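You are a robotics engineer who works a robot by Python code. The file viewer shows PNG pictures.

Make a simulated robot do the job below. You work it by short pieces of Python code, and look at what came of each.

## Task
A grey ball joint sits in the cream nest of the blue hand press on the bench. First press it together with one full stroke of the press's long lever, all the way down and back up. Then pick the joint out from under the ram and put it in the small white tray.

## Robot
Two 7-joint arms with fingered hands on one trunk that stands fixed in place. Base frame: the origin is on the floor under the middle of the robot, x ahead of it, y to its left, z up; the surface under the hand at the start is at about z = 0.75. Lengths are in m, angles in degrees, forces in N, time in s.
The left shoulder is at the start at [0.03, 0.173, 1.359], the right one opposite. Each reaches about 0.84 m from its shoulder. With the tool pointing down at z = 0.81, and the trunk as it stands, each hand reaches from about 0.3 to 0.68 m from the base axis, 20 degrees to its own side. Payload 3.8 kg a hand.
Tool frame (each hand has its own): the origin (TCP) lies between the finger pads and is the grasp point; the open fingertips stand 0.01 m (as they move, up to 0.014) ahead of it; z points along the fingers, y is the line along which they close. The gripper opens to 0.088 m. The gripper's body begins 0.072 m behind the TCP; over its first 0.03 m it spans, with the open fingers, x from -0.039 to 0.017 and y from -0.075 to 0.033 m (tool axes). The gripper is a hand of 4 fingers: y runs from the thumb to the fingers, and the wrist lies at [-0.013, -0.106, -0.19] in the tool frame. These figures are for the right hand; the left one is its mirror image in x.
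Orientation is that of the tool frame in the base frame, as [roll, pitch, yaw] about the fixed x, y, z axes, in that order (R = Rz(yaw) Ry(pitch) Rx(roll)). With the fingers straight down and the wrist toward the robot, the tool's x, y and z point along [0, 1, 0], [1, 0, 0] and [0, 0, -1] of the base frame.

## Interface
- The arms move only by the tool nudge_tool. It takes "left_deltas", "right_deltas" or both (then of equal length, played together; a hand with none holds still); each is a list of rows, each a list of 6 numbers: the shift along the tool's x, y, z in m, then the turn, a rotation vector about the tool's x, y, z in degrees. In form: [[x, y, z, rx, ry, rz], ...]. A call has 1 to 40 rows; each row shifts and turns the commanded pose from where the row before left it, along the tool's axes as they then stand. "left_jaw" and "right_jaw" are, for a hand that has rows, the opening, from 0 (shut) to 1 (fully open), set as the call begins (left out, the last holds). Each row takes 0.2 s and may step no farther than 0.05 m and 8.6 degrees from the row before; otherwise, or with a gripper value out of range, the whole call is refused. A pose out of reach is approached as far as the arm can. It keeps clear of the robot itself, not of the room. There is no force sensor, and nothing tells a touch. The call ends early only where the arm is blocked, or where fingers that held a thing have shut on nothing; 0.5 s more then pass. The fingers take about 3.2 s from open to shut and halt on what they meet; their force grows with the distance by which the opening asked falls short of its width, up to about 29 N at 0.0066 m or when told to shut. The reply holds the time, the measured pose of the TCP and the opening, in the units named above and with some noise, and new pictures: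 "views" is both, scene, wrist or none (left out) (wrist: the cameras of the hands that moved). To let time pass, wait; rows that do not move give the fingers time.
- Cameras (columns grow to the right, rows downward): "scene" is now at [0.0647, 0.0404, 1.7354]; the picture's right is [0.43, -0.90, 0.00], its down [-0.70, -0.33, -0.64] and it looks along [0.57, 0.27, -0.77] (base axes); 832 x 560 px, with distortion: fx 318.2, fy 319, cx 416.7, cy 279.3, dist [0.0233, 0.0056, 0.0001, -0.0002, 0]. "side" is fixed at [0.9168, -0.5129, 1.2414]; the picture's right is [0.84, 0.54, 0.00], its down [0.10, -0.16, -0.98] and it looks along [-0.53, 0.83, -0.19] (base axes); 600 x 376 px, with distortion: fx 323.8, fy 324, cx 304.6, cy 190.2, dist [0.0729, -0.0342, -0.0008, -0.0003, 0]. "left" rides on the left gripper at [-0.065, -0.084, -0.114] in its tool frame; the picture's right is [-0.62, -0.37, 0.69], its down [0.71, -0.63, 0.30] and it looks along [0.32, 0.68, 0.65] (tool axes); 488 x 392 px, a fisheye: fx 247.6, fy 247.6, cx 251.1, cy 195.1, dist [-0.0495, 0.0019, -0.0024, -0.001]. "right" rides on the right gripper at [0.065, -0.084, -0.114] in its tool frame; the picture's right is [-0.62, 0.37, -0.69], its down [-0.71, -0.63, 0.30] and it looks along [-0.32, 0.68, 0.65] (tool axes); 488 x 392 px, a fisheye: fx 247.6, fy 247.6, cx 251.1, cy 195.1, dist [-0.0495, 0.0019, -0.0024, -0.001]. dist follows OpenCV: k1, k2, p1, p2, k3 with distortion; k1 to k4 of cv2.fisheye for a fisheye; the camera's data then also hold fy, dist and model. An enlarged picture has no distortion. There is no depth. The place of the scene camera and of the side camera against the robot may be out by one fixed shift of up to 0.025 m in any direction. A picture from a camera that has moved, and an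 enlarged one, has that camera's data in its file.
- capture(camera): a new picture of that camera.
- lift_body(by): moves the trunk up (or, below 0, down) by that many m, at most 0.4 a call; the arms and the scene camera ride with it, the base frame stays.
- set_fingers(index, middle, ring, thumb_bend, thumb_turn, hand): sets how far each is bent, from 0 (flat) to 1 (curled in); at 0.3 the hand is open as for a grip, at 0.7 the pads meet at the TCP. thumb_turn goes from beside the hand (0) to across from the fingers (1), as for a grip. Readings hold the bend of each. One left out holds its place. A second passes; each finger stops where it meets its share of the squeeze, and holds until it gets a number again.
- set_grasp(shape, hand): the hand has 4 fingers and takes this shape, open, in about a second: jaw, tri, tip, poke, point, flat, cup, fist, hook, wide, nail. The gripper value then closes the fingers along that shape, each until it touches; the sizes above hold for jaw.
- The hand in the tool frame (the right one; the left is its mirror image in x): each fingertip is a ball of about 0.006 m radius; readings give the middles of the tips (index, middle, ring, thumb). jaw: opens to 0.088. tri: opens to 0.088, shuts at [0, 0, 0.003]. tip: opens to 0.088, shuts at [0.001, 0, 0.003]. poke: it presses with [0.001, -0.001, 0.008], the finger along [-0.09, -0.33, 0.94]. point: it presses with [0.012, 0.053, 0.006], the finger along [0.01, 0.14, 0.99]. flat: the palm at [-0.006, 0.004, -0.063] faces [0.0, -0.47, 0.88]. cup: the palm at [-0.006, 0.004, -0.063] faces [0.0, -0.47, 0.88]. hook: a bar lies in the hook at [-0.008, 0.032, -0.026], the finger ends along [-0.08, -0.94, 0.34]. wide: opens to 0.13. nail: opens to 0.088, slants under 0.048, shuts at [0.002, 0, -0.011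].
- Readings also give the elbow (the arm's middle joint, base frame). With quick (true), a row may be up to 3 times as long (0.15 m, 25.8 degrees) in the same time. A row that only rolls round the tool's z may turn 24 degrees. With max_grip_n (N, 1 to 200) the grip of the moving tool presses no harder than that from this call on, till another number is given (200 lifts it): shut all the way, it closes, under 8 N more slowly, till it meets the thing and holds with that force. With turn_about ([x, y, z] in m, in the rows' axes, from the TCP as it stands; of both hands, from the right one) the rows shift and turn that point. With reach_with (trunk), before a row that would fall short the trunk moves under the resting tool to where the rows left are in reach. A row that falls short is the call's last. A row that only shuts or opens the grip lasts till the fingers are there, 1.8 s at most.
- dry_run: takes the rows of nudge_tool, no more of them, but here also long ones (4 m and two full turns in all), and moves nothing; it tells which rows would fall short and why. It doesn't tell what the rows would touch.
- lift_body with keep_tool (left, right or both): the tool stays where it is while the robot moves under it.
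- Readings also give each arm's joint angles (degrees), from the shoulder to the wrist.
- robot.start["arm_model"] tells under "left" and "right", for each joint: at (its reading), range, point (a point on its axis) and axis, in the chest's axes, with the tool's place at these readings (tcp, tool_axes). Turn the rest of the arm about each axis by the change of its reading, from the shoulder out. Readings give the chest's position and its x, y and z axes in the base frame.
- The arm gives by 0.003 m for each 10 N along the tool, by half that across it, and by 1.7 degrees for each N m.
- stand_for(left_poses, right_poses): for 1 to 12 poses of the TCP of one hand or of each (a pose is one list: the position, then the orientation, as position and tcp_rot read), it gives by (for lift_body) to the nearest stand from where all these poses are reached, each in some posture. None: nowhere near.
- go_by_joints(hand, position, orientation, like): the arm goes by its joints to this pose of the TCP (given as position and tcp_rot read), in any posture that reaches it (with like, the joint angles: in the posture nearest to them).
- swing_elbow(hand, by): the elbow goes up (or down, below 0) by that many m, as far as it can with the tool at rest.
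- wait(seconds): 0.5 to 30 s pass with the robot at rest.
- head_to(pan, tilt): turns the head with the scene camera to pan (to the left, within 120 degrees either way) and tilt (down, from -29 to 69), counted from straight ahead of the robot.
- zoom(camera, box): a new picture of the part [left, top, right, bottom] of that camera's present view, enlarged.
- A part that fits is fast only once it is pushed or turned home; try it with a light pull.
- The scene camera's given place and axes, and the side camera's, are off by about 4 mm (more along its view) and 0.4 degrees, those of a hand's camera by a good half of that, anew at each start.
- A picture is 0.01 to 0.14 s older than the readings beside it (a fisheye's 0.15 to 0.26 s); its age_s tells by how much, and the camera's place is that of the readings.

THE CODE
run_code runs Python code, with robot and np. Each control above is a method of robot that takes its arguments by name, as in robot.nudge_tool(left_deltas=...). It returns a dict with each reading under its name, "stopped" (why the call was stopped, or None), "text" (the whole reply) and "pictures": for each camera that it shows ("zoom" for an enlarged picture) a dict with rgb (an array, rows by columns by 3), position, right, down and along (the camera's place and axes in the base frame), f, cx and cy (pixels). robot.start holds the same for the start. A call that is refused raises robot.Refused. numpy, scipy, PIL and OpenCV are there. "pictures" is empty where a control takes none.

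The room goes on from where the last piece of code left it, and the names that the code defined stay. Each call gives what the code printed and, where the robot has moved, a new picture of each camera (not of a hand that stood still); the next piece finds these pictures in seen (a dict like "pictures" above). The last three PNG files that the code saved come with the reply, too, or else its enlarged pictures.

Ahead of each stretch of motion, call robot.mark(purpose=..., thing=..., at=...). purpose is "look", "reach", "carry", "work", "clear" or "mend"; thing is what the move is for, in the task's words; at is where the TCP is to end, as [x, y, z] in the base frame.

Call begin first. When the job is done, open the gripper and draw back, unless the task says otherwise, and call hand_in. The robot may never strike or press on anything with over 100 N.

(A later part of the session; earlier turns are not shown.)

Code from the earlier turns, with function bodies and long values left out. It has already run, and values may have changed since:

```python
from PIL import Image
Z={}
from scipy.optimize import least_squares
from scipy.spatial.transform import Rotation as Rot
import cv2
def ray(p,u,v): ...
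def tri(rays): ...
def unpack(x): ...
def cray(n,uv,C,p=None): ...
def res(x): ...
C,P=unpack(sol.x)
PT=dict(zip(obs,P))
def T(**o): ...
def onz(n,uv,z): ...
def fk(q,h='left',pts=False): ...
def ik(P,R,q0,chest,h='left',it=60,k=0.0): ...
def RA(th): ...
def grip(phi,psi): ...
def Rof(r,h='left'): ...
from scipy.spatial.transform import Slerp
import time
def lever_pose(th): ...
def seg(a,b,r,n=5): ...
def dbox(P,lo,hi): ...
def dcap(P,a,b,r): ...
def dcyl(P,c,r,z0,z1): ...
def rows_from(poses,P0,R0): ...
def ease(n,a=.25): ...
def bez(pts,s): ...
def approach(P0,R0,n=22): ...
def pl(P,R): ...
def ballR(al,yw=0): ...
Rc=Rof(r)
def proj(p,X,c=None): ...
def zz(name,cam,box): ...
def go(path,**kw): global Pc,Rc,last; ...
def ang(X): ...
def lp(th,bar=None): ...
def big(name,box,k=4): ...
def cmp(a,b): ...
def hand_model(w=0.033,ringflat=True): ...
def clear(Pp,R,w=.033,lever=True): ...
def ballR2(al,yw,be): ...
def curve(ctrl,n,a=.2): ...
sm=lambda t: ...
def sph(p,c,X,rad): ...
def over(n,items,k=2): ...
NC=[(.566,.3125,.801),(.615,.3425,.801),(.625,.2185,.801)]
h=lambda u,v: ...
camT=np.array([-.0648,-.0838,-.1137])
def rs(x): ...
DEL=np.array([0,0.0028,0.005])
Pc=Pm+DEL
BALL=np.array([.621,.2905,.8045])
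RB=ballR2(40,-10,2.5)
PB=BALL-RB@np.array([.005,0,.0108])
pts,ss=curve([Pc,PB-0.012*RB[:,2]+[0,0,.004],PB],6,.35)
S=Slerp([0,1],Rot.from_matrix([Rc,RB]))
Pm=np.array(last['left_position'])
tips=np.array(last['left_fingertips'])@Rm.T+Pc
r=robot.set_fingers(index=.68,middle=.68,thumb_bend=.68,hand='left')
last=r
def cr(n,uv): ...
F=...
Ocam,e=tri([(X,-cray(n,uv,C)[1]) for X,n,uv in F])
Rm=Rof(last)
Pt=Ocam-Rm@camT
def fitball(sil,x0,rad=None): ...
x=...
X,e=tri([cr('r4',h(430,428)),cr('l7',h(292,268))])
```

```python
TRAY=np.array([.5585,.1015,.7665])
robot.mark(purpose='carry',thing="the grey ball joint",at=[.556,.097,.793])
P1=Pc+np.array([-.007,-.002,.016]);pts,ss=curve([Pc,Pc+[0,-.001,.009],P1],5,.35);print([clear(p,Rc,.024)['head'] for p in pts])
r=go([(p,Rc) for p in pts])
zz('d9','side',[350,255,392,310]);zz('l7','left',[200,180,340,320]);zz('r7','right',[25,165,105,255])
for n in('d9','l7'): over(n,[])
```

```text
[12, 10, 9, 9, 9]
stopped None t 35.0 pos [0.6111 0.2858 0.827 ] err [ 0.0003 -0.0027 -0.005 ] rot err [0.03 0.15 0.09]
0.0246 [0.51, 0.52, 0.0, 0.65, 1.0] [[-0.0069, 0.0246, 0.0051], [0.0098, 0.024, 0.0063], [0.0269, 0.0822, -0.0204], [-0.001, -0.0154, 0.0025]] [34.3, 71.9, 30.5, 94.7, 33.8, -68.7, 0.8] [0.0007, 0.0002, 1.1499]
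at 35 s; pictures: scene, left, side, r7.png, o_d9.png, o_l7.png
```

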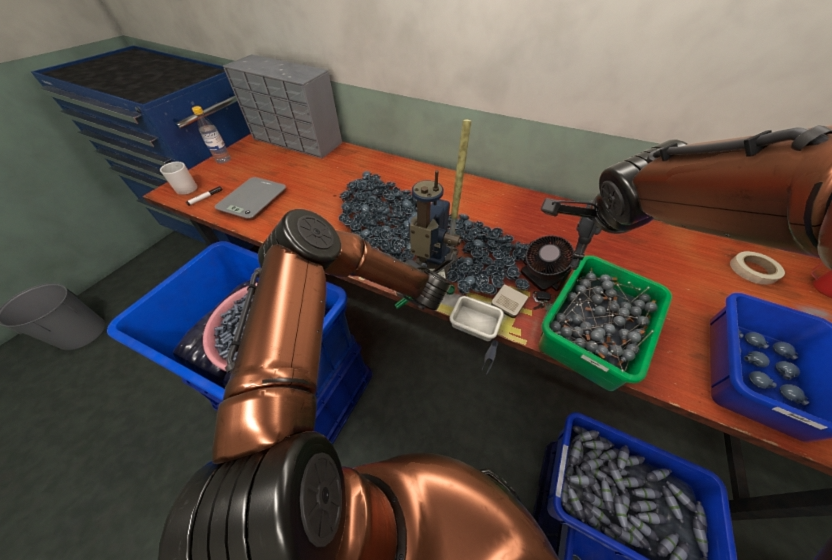

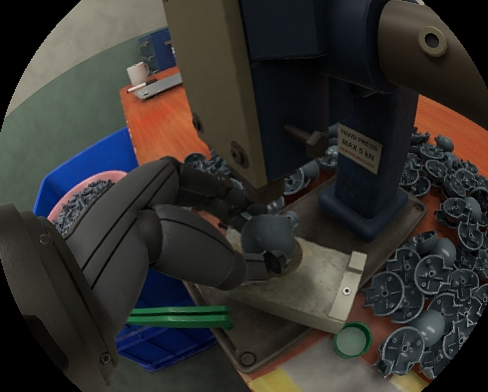

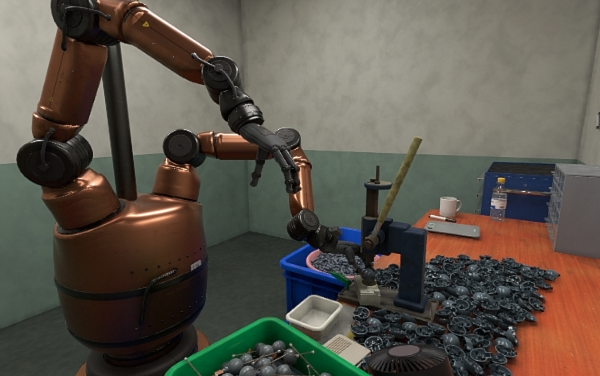

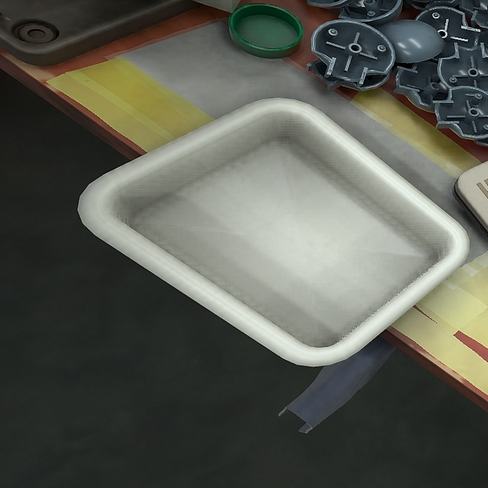

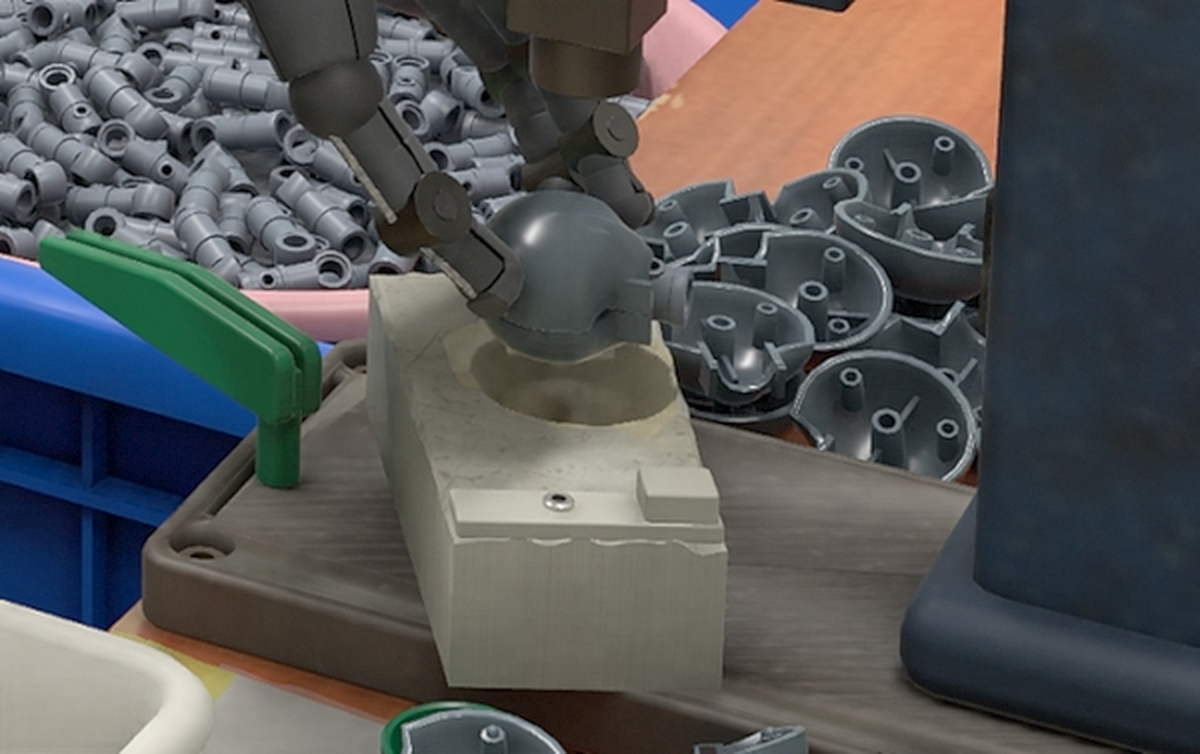

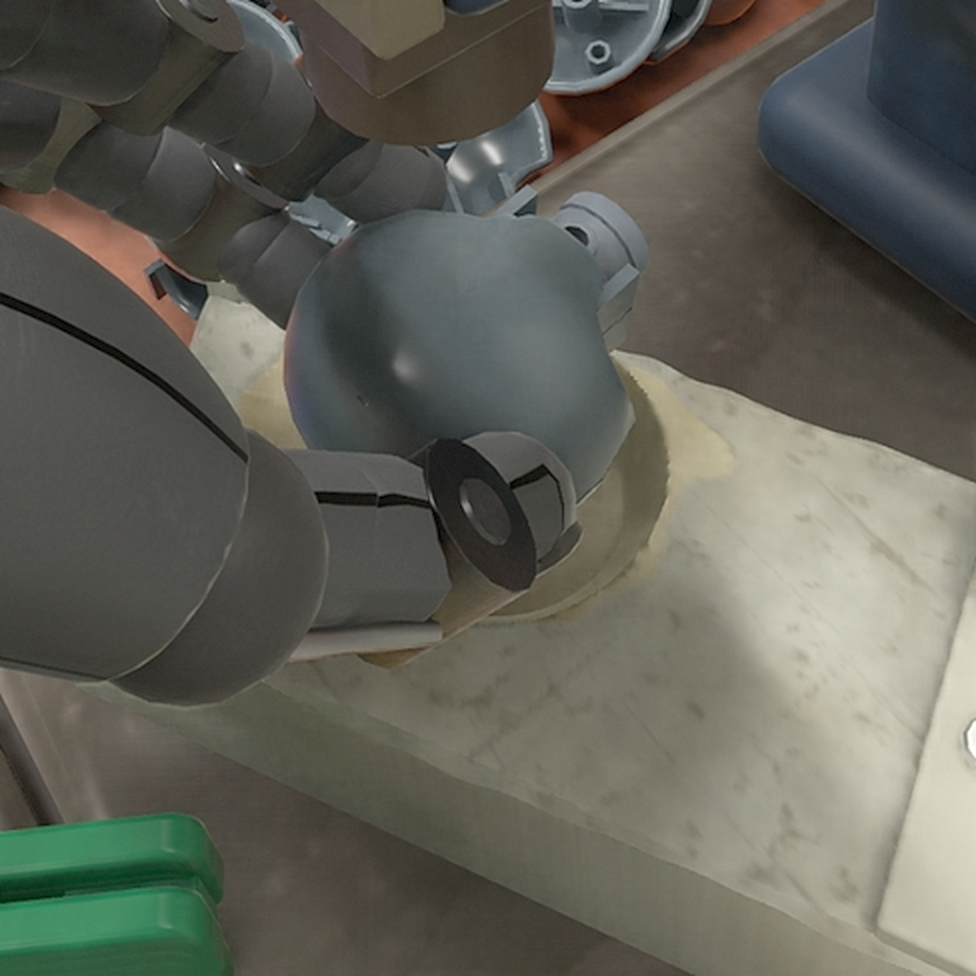

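```python
Z['l7a']=Z['l7'];time.sleep(1.0);zz('l7','left',[200,180,340,320])
Image.fromarray(np.hstack([Z['l7a']['rgb'],Z['l7']['rgb']])).point(lambda v:255*(v/255)**.7).save('cmp.png')
g=lambda n:cv2.cvtColor(Z[n]['rgb'],cv2.COLOR_RGB2GRAY).astype(np.float32)[90:180,230:330]
print('shift',cv2.phaseCorrelate(g('l7a'),g('l7')))
V=(TRAY,np.array([0,0,1.]))
for n,uv in(('s3',(392,312)),('d4',(272,222)),('r7',(300,235))): print(n,tri([cray(n,uv,C),V]))
print('tray foot',T(s3=(485,461),d4=(135,262))[0],'tape corner',T(s3=(72,209),r7=(50,84)),T(s3=(104,153),r7=(141,58)))
Z['sraw']=seen['scene'];Z['draw']=seen['side'];Z['rraw']=robot.capture(camera='right')['pictures']['right']
print('bin FL',T(sraw=(544,342),draw=(270,321),rraw=(133,275)),'bin BL',T(sraw=(591,258),rraw=(235,191)))
```

```text
shift ((0.05453596824880691, 0.011921627643118882), 0.9934591420491536)
s3 (array([0.5586, 0.1003, 0.7643]), array([0.0012, 0.0012]))
d4 (array([0.5583, 0.1014, 0.7673]), array([0.0002, 0.0002]))
r7 (array([0.5587, 0.1013, 0.7682]), array([0.0003, 0.0003]))
tray foot [0.5196 0.0497 0.763 ] tape corner (array([0.5525, 0.2258, 0.7503]), array([0.0014, 0.0014])) (array([0.5898, 0.2281, 0.7329]), array([0.0009, 0.0009]))
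bin FL (array([ 0.5424, -0.0608,  0.8416]), array([0.0184, 0.0103, 0.0113])) bin BL (array([ 0.8495, -0.1317,  0.8404]), array([0.0025, 0.0025]))
at 35 s; pictures: l7.png, cmp.png
```

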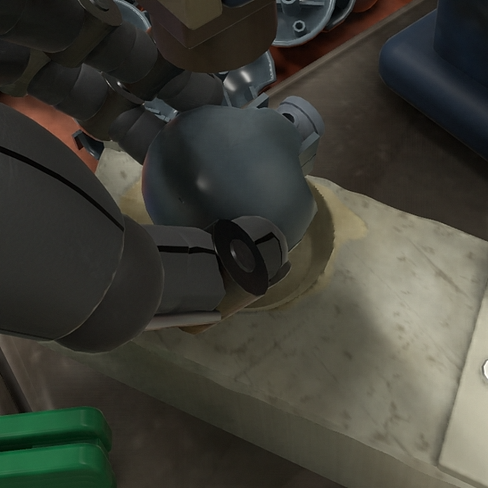

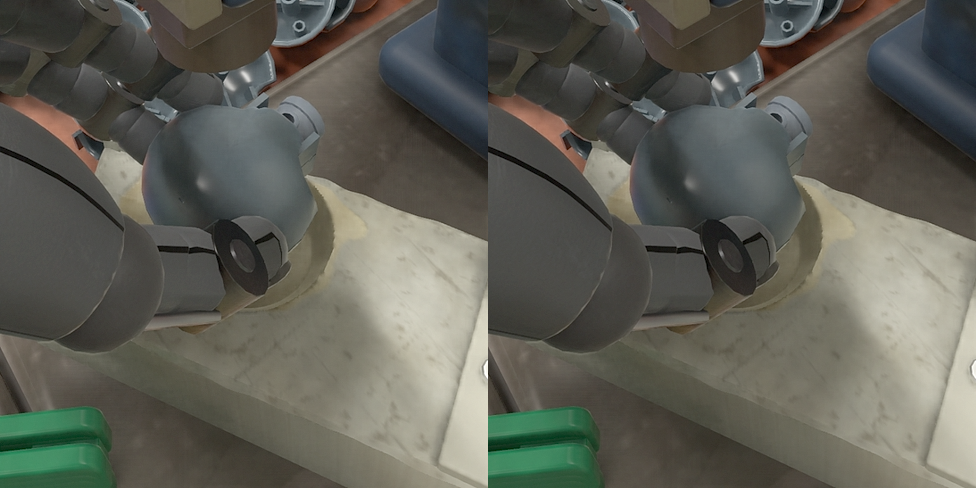

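```python
print('floor corners',T(s3=(292,186),r7=(280,139)),T(s3=(548,292),r7=(436,256)))
print('front-left floor corner',T(d4=(253,157),r7=(128,226)))
print('outer foot BL',tri([cray('d4',(402,216),C),(np.array([.597,.153,.76]),np.array([0,0,1.]))]),'BR',tri([cray('d4',(286,334),C),(np.array([.597,.049,.76]),np.array([0,0,1.]))]))
Z['lraw']=seen['left']
F=[(PT['nscrew'],'lraw',(346,291)),(PT['bfr'],'lraw',(247,359)),(PT['pbr'],'lraw',(240,154)),(PT['pbl'],'lraw',(198,123)),(PT['set'],'lraw',(432,41))]
Ocam,e=tri([(X,-cray(n,uv,C)[1]) for X,n,uv in F]);Rm=Rof(last);Pt=Ocam-Rm@camT;print(Pt,e,Pc)
x,e=fitball({'l7':[(285,360),(297,298),(335,246),(385,217),(293,425),(306,450),(625,445),(590,495)],'d9':[(555,191),(515,201),(488,224),(598,199),(630,226)]},BALL+[0,0,.016])
BT=Rc.T@(x[:3]-Pc);print(x,e,'in tool',BT)
RT=ballR2(18,-15,4)
B0=Pc+Rc@BT;B1=np.array([.561,.104,.7825])
ctrl=[B0,B0+[-.04,0,.03],np.array([.575,.22,.85]),np.array([.565,.10,.87]),B1+[0,0,.07],B1]
pts,ss=curve(ctrl,17,.25);S=Slerp([0,1],Rot.from_matrix([Rc,RT]))
path=[]
for p,s in zip(pts,ss):
    R=S(sm((s-.2)/.65)).as_matrix();path.append((p-R@BT,R));H=hand_model(.024);print(p,sorted(clear(*path[-1],.024).items(),key=lambda t:t[1])[:2],R@np.array([.027,.082,-.02])+path[-1][0])
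print(robot.dry_run(left_deltas=rows_from(path,Pc,Rc).tolist())['text'])
```

```text
floor corners (array([0.5929, 0.1512, 0.7612]), array([0.0011, 0.0011])) (array([0.5945, 0.0492, 0.759 ]), array([0., 0.]))
front-left floor corner (array([0.5204, 0.1478, 0.7631]), array([0.0001, 0.0001]))
outer foot BL (array([0.5967, 0.1528, 0.7553]), array([0.0004, 0.0004])) BR (array([0.5965, 0.0487, 0.7589]), array([0.0006, 0.0006]))
[0.6127 0.2877 0.8304] [0.0001 0.0009 0.0014 0.0003 0.0011] [0.6108 0.2885 0.832 ]
[0.6178 0.2903 0.8211 0.0189] 0.0009038403427663946 in tool [0.002  0.0025 0.0126]
[0.6159 0.2903 0.8226] [('head', 10), ('ram', 11)] [0.5901 0.3751 0.835 ]
[0.6101 0.2891 0.8268] [('ram', 9), ('head', 11)] [0.5844 0.3739 0.8392]
[0.6015 0.2839 0.8332] [('ram', 8), ('head', 15)] [0.5757 0.3687 0.8456]
[0.5925 0.2713 0.8399] [('ram', 11), ('head', 20)] [0.5667 0.3561 0.8522]
[0.5854 0.2528 0.8452] [('ram', 13), ('head', 24)] [0.5597 0.3377 0.8576]
[0.5805 0.2333 0.8488] [('head', 25), ('ram', 26)] [0.5554 0.3181 0.8625]
[0.5767 0.2133 0.8514] [('head', 32), ('ram', 43)] [0.553  0.2981 0.8673]
[0.5736 0.193  0.8531] [('head', 44), ('ram', 47)] [0.5518 0.2778 0.8719]
[0.5709 0.1727 0.8538] [('head', 43), ('ram', 49)] [0.5514 0.2573 0.8756]
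[0.5683 0.1524 0.8529] [('head', 45), ('ram', 57)] [0.5513 0.2368 0.8775]
[0.5658 0.1324 0.8492] [('head', 55), ('screw', 64)] [0.551  0.2165 0.8759]
[0.5634 0.1149 0.8391] [('head', 70), ('screw', 74)] [0.5503 0.1988 0.8674]
[0.5618 0.106  0.821 ] [('clamp', 76), ('head', 84)] [0.5492 0.1898 0.8498]
[0.5612 0.1042 0.8042] [('clamp', 70), ('head', 94)] [0.5486 0.188  0.833 ]
[0.561  0.104  0.7922] [('clamp', 66), ('ram', 101)] [0.5485 0.1878 0.8209]
[0.561  0.104  0.7849] [('clamp', 64), ('ram', 104)] [0.5484 0.1878 0.8137]
[0.561  0.104  0.7825] [('clamp', 63), ('ram', 105)] [0.5484 0.1878 0.8113]
every row is in reach
left fingertips at the last pose, as now bent (base frame): [[0.574, 0.119, 0.788], [0.558, 0.124, 0.783], [0.549, 0.185, 0.806], [0.557, 0.083, 0.786]]
at 35 s; pictures: scene, side
```

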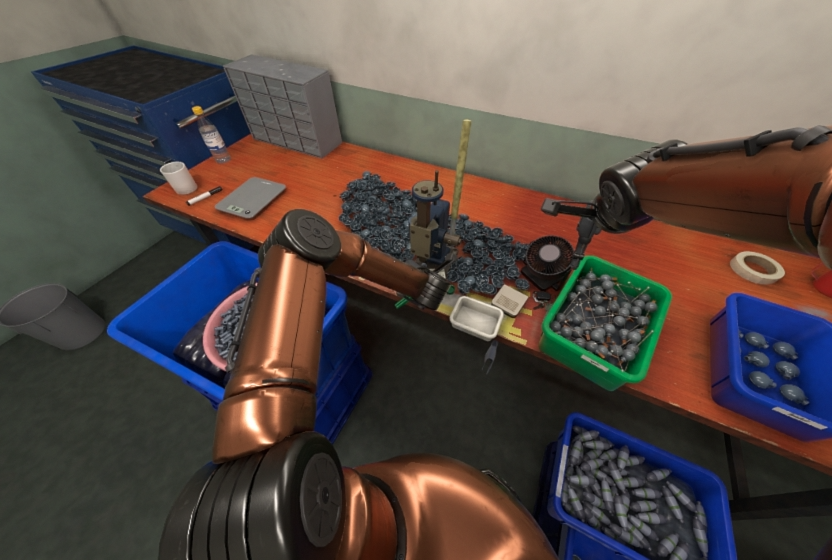

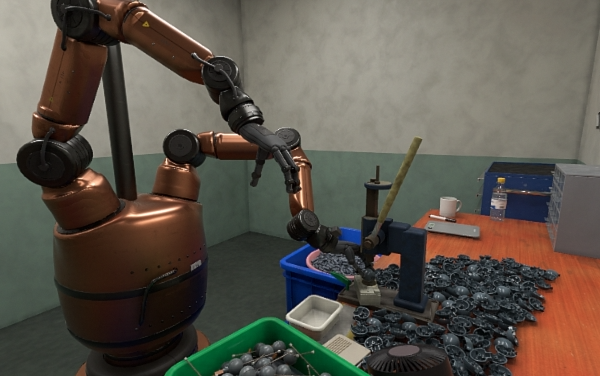

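```python
B1=np.array([.560,.104,.7805])
ctrl=[B0,B0+[-.056,.008,.032],np.array([.568,.225,.85]),np.array([.565,.10,.87]),B1+[0,0,.07],B1]
pts,ss=curve(ctrl,17,.25);path=[]
for p,s in zip(pts,ss):
    R=S(sm((s-.2)/.65)).as_matrix();path.append((p-R@BT,R))
print([min(clear(*p,.024).values()) for p in path],pts[:6])
robot.mark(purpose='carry',thing="the grey ball joint",at=(path[-1][0]-DEL).tolist())
r=go(path)
zz('d4b','side',[275,275,365,350]);zz('l7','left',[170,150,390,370]);zz('r7b','right',[25,165,105,255])
```

```text
[10, 11, 12, 15, 20, 28, 35, 46, 47, 47, 56, 70, 76, 69, 65, 64, 63] [[0.6157 0.2906 0.8224]
 [0.6092 0.2908 0.8261]
 [0.5986 0.2883 0.8322]
 [0.5867 0.2782 0.8395]
 [0.578  0.2598 0.8454]
 [0.573  0.2396 0.8492]]
stopped None t 38.7 pos [0.557  0.0987 0.787 ] err [-0.0002 -0.0026 -0.0059] rot err [ 0.04  0.07 -0.18]
0.0251 [0.51, 0.52, 0.0, 0.65, 1.0] [[-0.0069, 0.0246, 0.0051], [0.0098, 0.024, 0.0063], [0.0269, 0.0822, -0.0204], [-0.001, -0.0154, 0.0025]] [13.2, 85.8, 34.8, 86.2, 57.8, -85.2, -14.9] [0.0002, -0.0002, 1.1527]
at 39 s; pictures: scene, left, side, d4b.png, l7.png, r7b.png
```

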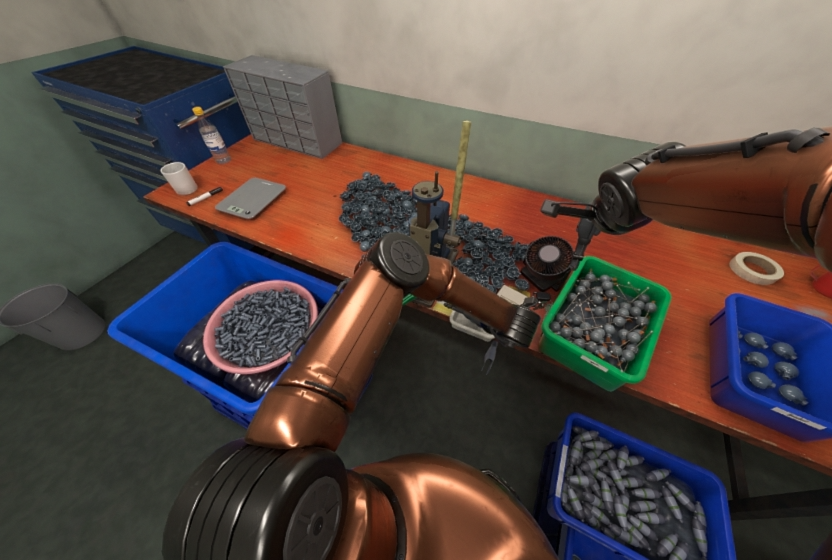

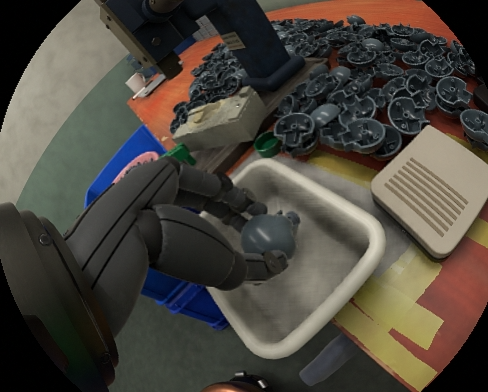

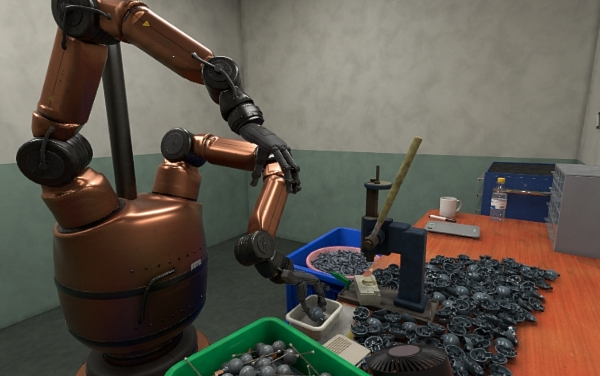

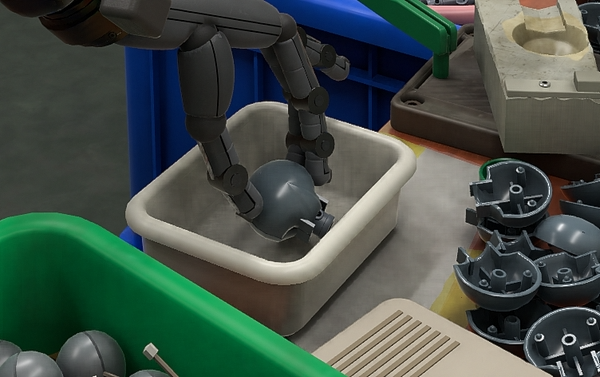

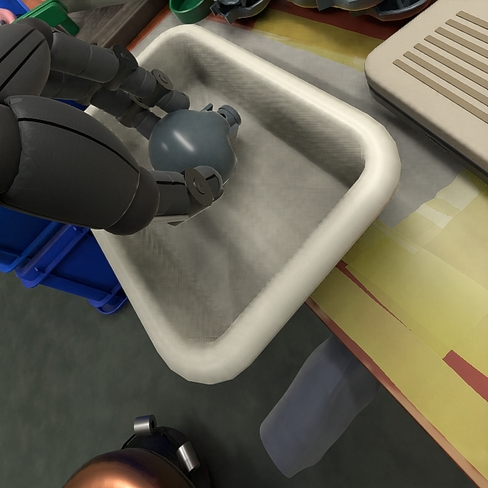

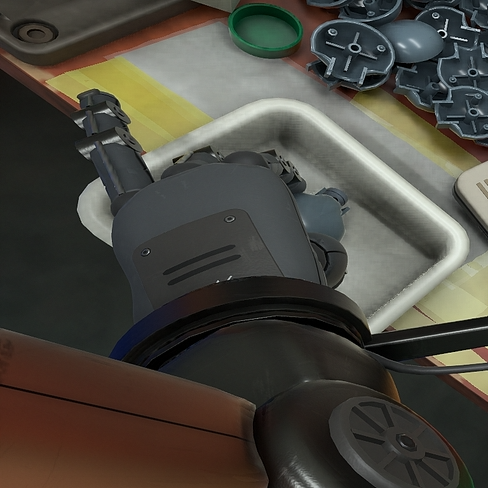

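```python
X,e=T(d4b=(283,200),r7b=(315,222));print(X,e)
assert X[2]<0.784
robot.mark(purpose='clear',thing="the grey ball joint",at=[.49,.16,.91])
r=robot.set_fingers(index=.45,middle=.45,thumb_bend=.54,hand='left');last=r
print({k:v for k,v in r.items() if k.startswith('left') or k in('time_s','stopped')})
zz('d4b','side',[275,275,365,350]);zz('l7','left',[170,150,390,370])
```

```text
[0.5642 0.0992 0.7873] [0. 0.]
Traceback (most recent call last):
  File "code35", line 3, in <module>
    assert X[2]<0.784
           ^^^^^^^^^^
AssertionError
at 39 s; pictures: none, as the robot has not moved
```

```python
Pm=np.array(last['left_position']);Rm=Rof(last);Bp=Pm+DEL+Rm@BT;print(Bp)
zz('d4b','side',[293,293,343,337]);over('d4b',[(Bp,.0185)])
Ocam=Pm+DEL+Rm@camT
for nm,a,b,c in(('floor BL',(205,85),(280,139),(292,186)),('floor BR',(322,175),(436,256),(548,292)),('rim BL',(180,30),(285,105),(292,128)),('rim BR',(383,165),(459,244),(580,243)),('rim FR',(198,362),(318,358),(505,437))):
    print(nm,tri([cr('l7',a),cr('r7',b),cr('s3',c)]))
```

```text
[0.5597 0.1042 0.7796]
floor BL (array([0.5935, 0.1515, 0.7562]), array([0.0029, 0.0002, 0.0028]))
floor BR (array([0.5815, 0.0498, 0.7924]), array([0.0035, 0.0047, 0.0047]))
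rim BL (array([0.5997, 0.1567, 0.7912]), array([0.0003, 0.0011, 0.0009]))
rim BR (array([0.5972, 0.0437, 0.794 ]), array([0.003 , 0.0012, 0.0019]))
rim FR (array([0.5162, 0.045 , 0.7922]), array([0.0003, 0.0007, 0.0005]))
at 39 s; pictures: d4b.png, o_d4b.png
```

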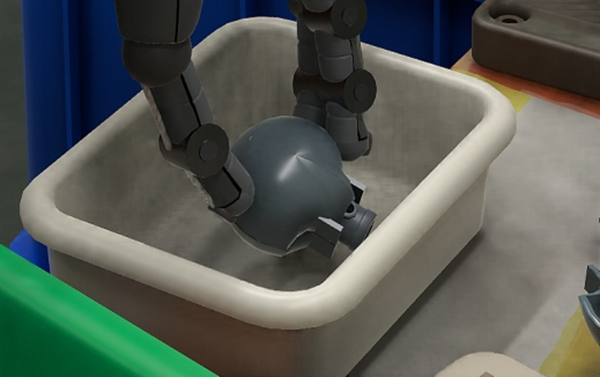

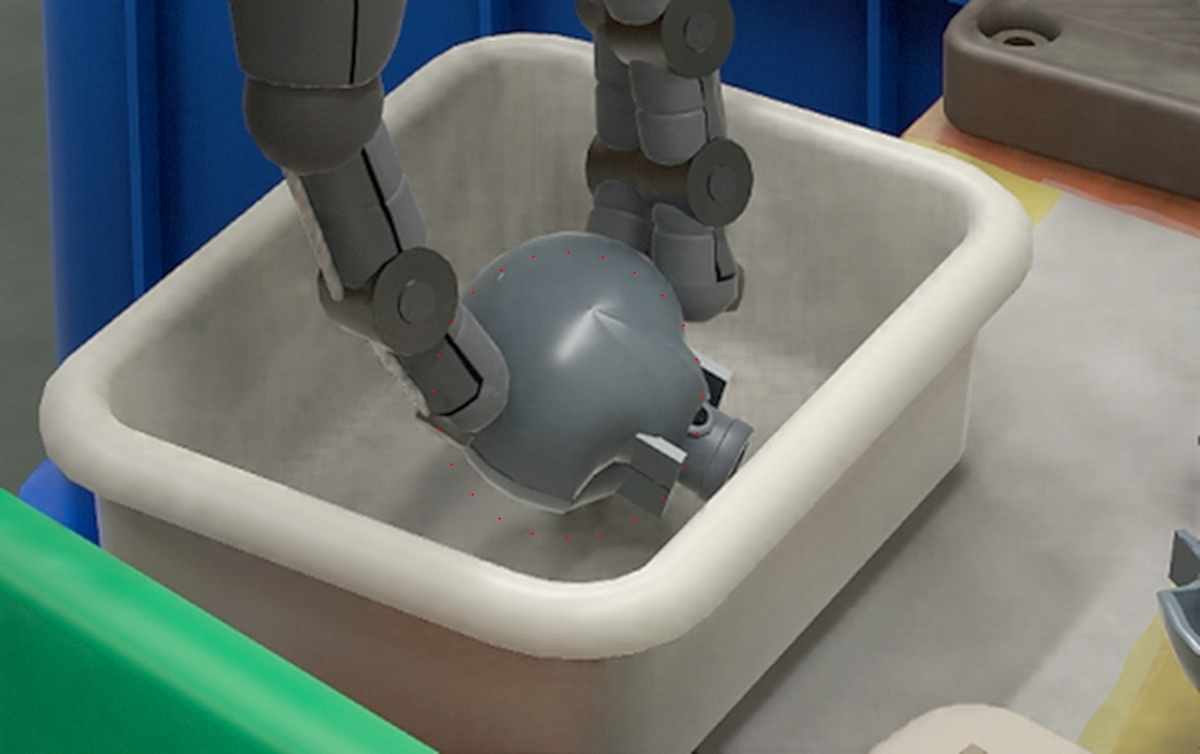

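```python
robot.mark(purpose='carry',thing="the grey ball joint",at=(Pc-DEL-[0,0,.005]).tolist())
r=go([(Pc-[0,0,.003],Rc),(Pc-[0,0,.005],Rc)])
robot.mark(purpose='clear',thing="the grey ball joint",at=[.49,.17,.90])
r=robot.set_fingers(index=.45,middle=.45,thumb_bend=.54,hand='left');last=r
print({k:v for k,v in r.items() if k.startswith('left') or k in('time_s','stopped')})
zz('d4b','side',[275,275,365,350]);zz('l7','left',[170,150,390,370])
```

```text
stopped None t 39.5 pos [0.559  0.099  0.7824] err [ 0.0018 -0.0023 -0.0055] rot err [ 0.14  0.17 -0.18]
0.0251 [0.51, 0.52, 0.0, 0.65, 1.0] [[-0.0069, 0.0246, 0.0051], [0.0098, 0.024, 0.0063], [0.0269, 0.0822, -0.0204], [-0.001, -0.0154, 0.0025]] [13.1, 86.4, 34.4, 85.4, 57.5, -84.8, -14.9] [0.0002, -0.0002, 1.1527]
{'stopped': None, 'time_s': 40.8, 'left_position': [0.559, 0.099, 0.7826], 'left_tcp_rot': [176.0, 17.8, 163.9], 'left_grip_width': 0.0478, 'left_shape': 'fingers', 'left_bend': [0.4, 0.45, 0.0, 0.6, 1.0], 'left_fingertips': [[-0.0054, 0.0382, 0.004], [0.0088, 0.034, 0.0027], [0.0269, 0.0822, -0.0204], [0.001, -0.0232, 0.0016]], 'left_joint angles': [13.1, 86.4, 34.4, 85.4, 57.5, -84.8, -14.9], 'left_elbow': [0.3511, 0.2201, 1.126]}
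at 41 s; pictures: scene, left, side, d4b.png, l7.png
```

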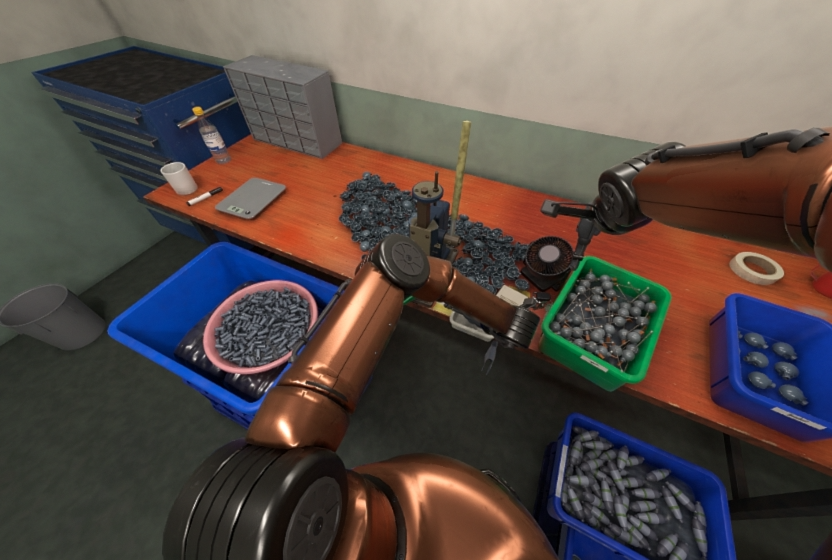

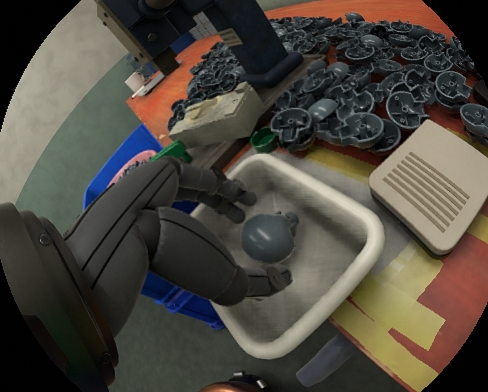

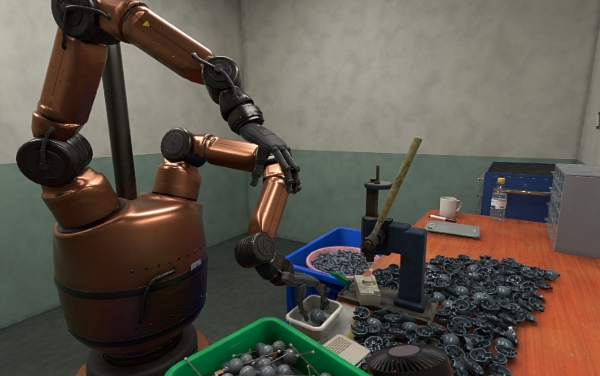

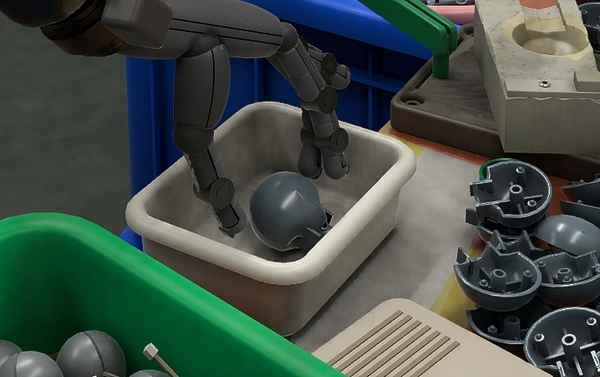

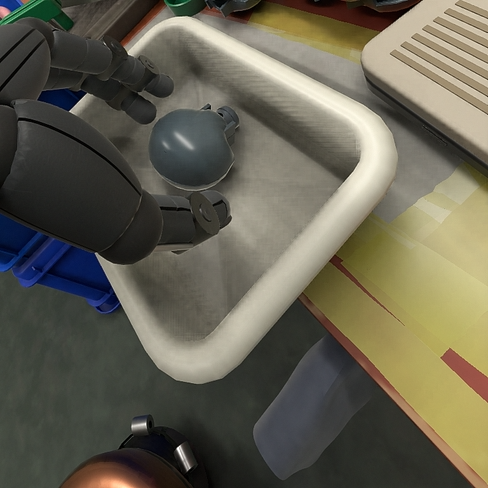

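```python
PE=np.array([.47,.21,.93]);RE=ballR2(28,-22,2)
pts,ss=curve([Pc,Pc+[0,0,.065],Pc+[-.03,.05,.10],PE],11,.25);S=Slerp([0,1],Rot.from_matrix([Rc,RE]))
path=[(p,S(sm((s-.1)/.9)).as_matrix()) for p,s in zip(pts,ss)]
H=hand_model(.05)
dr=[int(1000*(np.linalg.norm(H[:,:3]@R.T+P-[.502,-.04,1.116],axis=1)-H[:,3]-.008).min()) for P,R in path];dp=[min(clear(*p,.05).values()) for p in path];print(dr,dp,pts[3])
d=robot.dry_run(left_deltas=rows_from(path,Pc,Rc).tolist())['text'];print(d)
assert d.startswith('every') and min(dr)>40 and min(dp)>30
robot.mark(purpose='clear',thing="the grey ball joint",at=(PE-DEL).tolist())
r=go(path[:4]);r=go(path[4:],left_jaw=1.0)
zz('f1','side',[270,125,480,350]);zz('f2','right',[25,165,105,255]);zz('f3','side',[345,130,445,230])
```

```text
[117, 105, 89, 84, 93, 101, 107, 119, 134, 143, 146] [63, 65, 70, 75, 71, 75, 77, 81, 89, 96, 99] [0.545  0.1198 0.8497]
every row is in reach
left fingertips at the last pose, as now bent (base frame): [[0.491, 0.24, 0.925], [0.478, 0.241, 0.919], [0.471, 0.295, 0.933], [0.462, 0.185, 0.922]]
stopped None t 42.1 pos [0.5455 0.1182 0.8435] err [ 0.0005 -0.0016 -0.0062] rot err [-0.12  0.14 -0.18]
0.0429 [0.45, 0.45, 0.0, 0.58, 1.0] [[-0.005, 0.033, 0.003], [0.0088, 0.034, 0.0027], [0.0269, 0.0822, -0.0204], [0.001, -0.0232, 0.0016]] [16.3, 75.4, 37.4, 98.8, 60.0, -87.1, -13.5] [0.0001, 0.0001, 1.1481]
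stopped None t 43.7 pos [0.4694 0.2056 0.9245] err [-0.0006 -0.0044 -0.0055] rot err [-0.07  0.18  0.13]
0.0811 [0.31, 0.3, 0.3, 0.33, 0.97] [[-0.0049, 0.0476, 0.0023], [0.0093, 0.0506, 0.0026], [0.023, 0.0516, 0.0004], [0.0003, -0.0502, 0.0009]] [35.6, 52.2, 41.5, 132.8, 48.9, -81.0, -4.4] [0.001, 0.0002, 1.1499]
at 44 s; pictures: scene, left, side, f1.png, f2.png, f3.png
```

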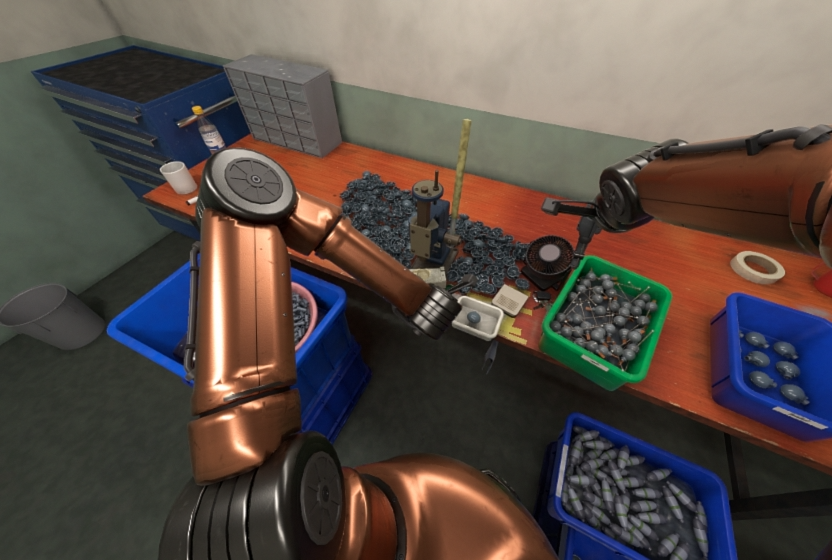

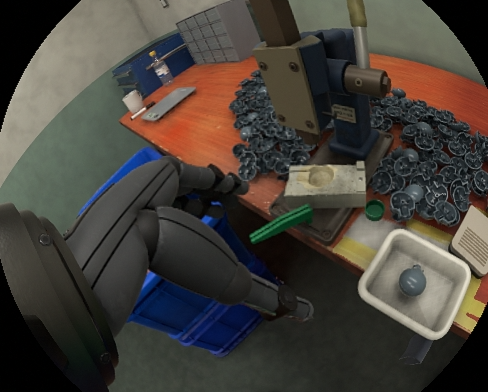

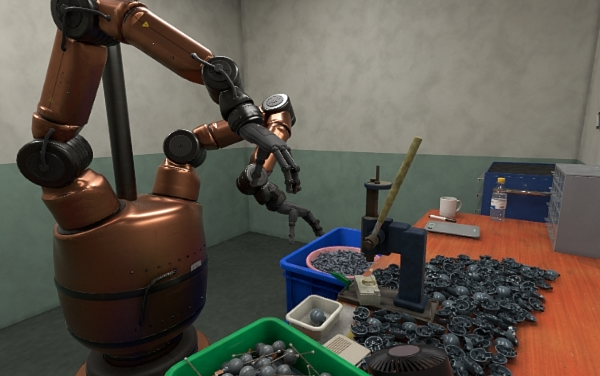

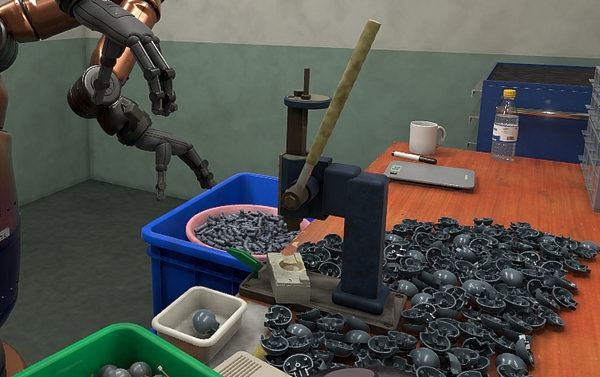

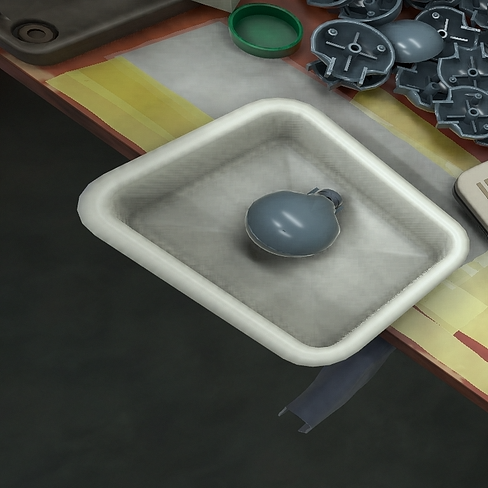

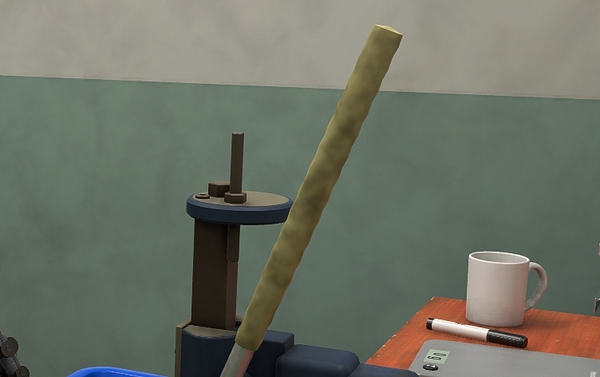

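Request:
hand_in()

```text
Handed in.
```

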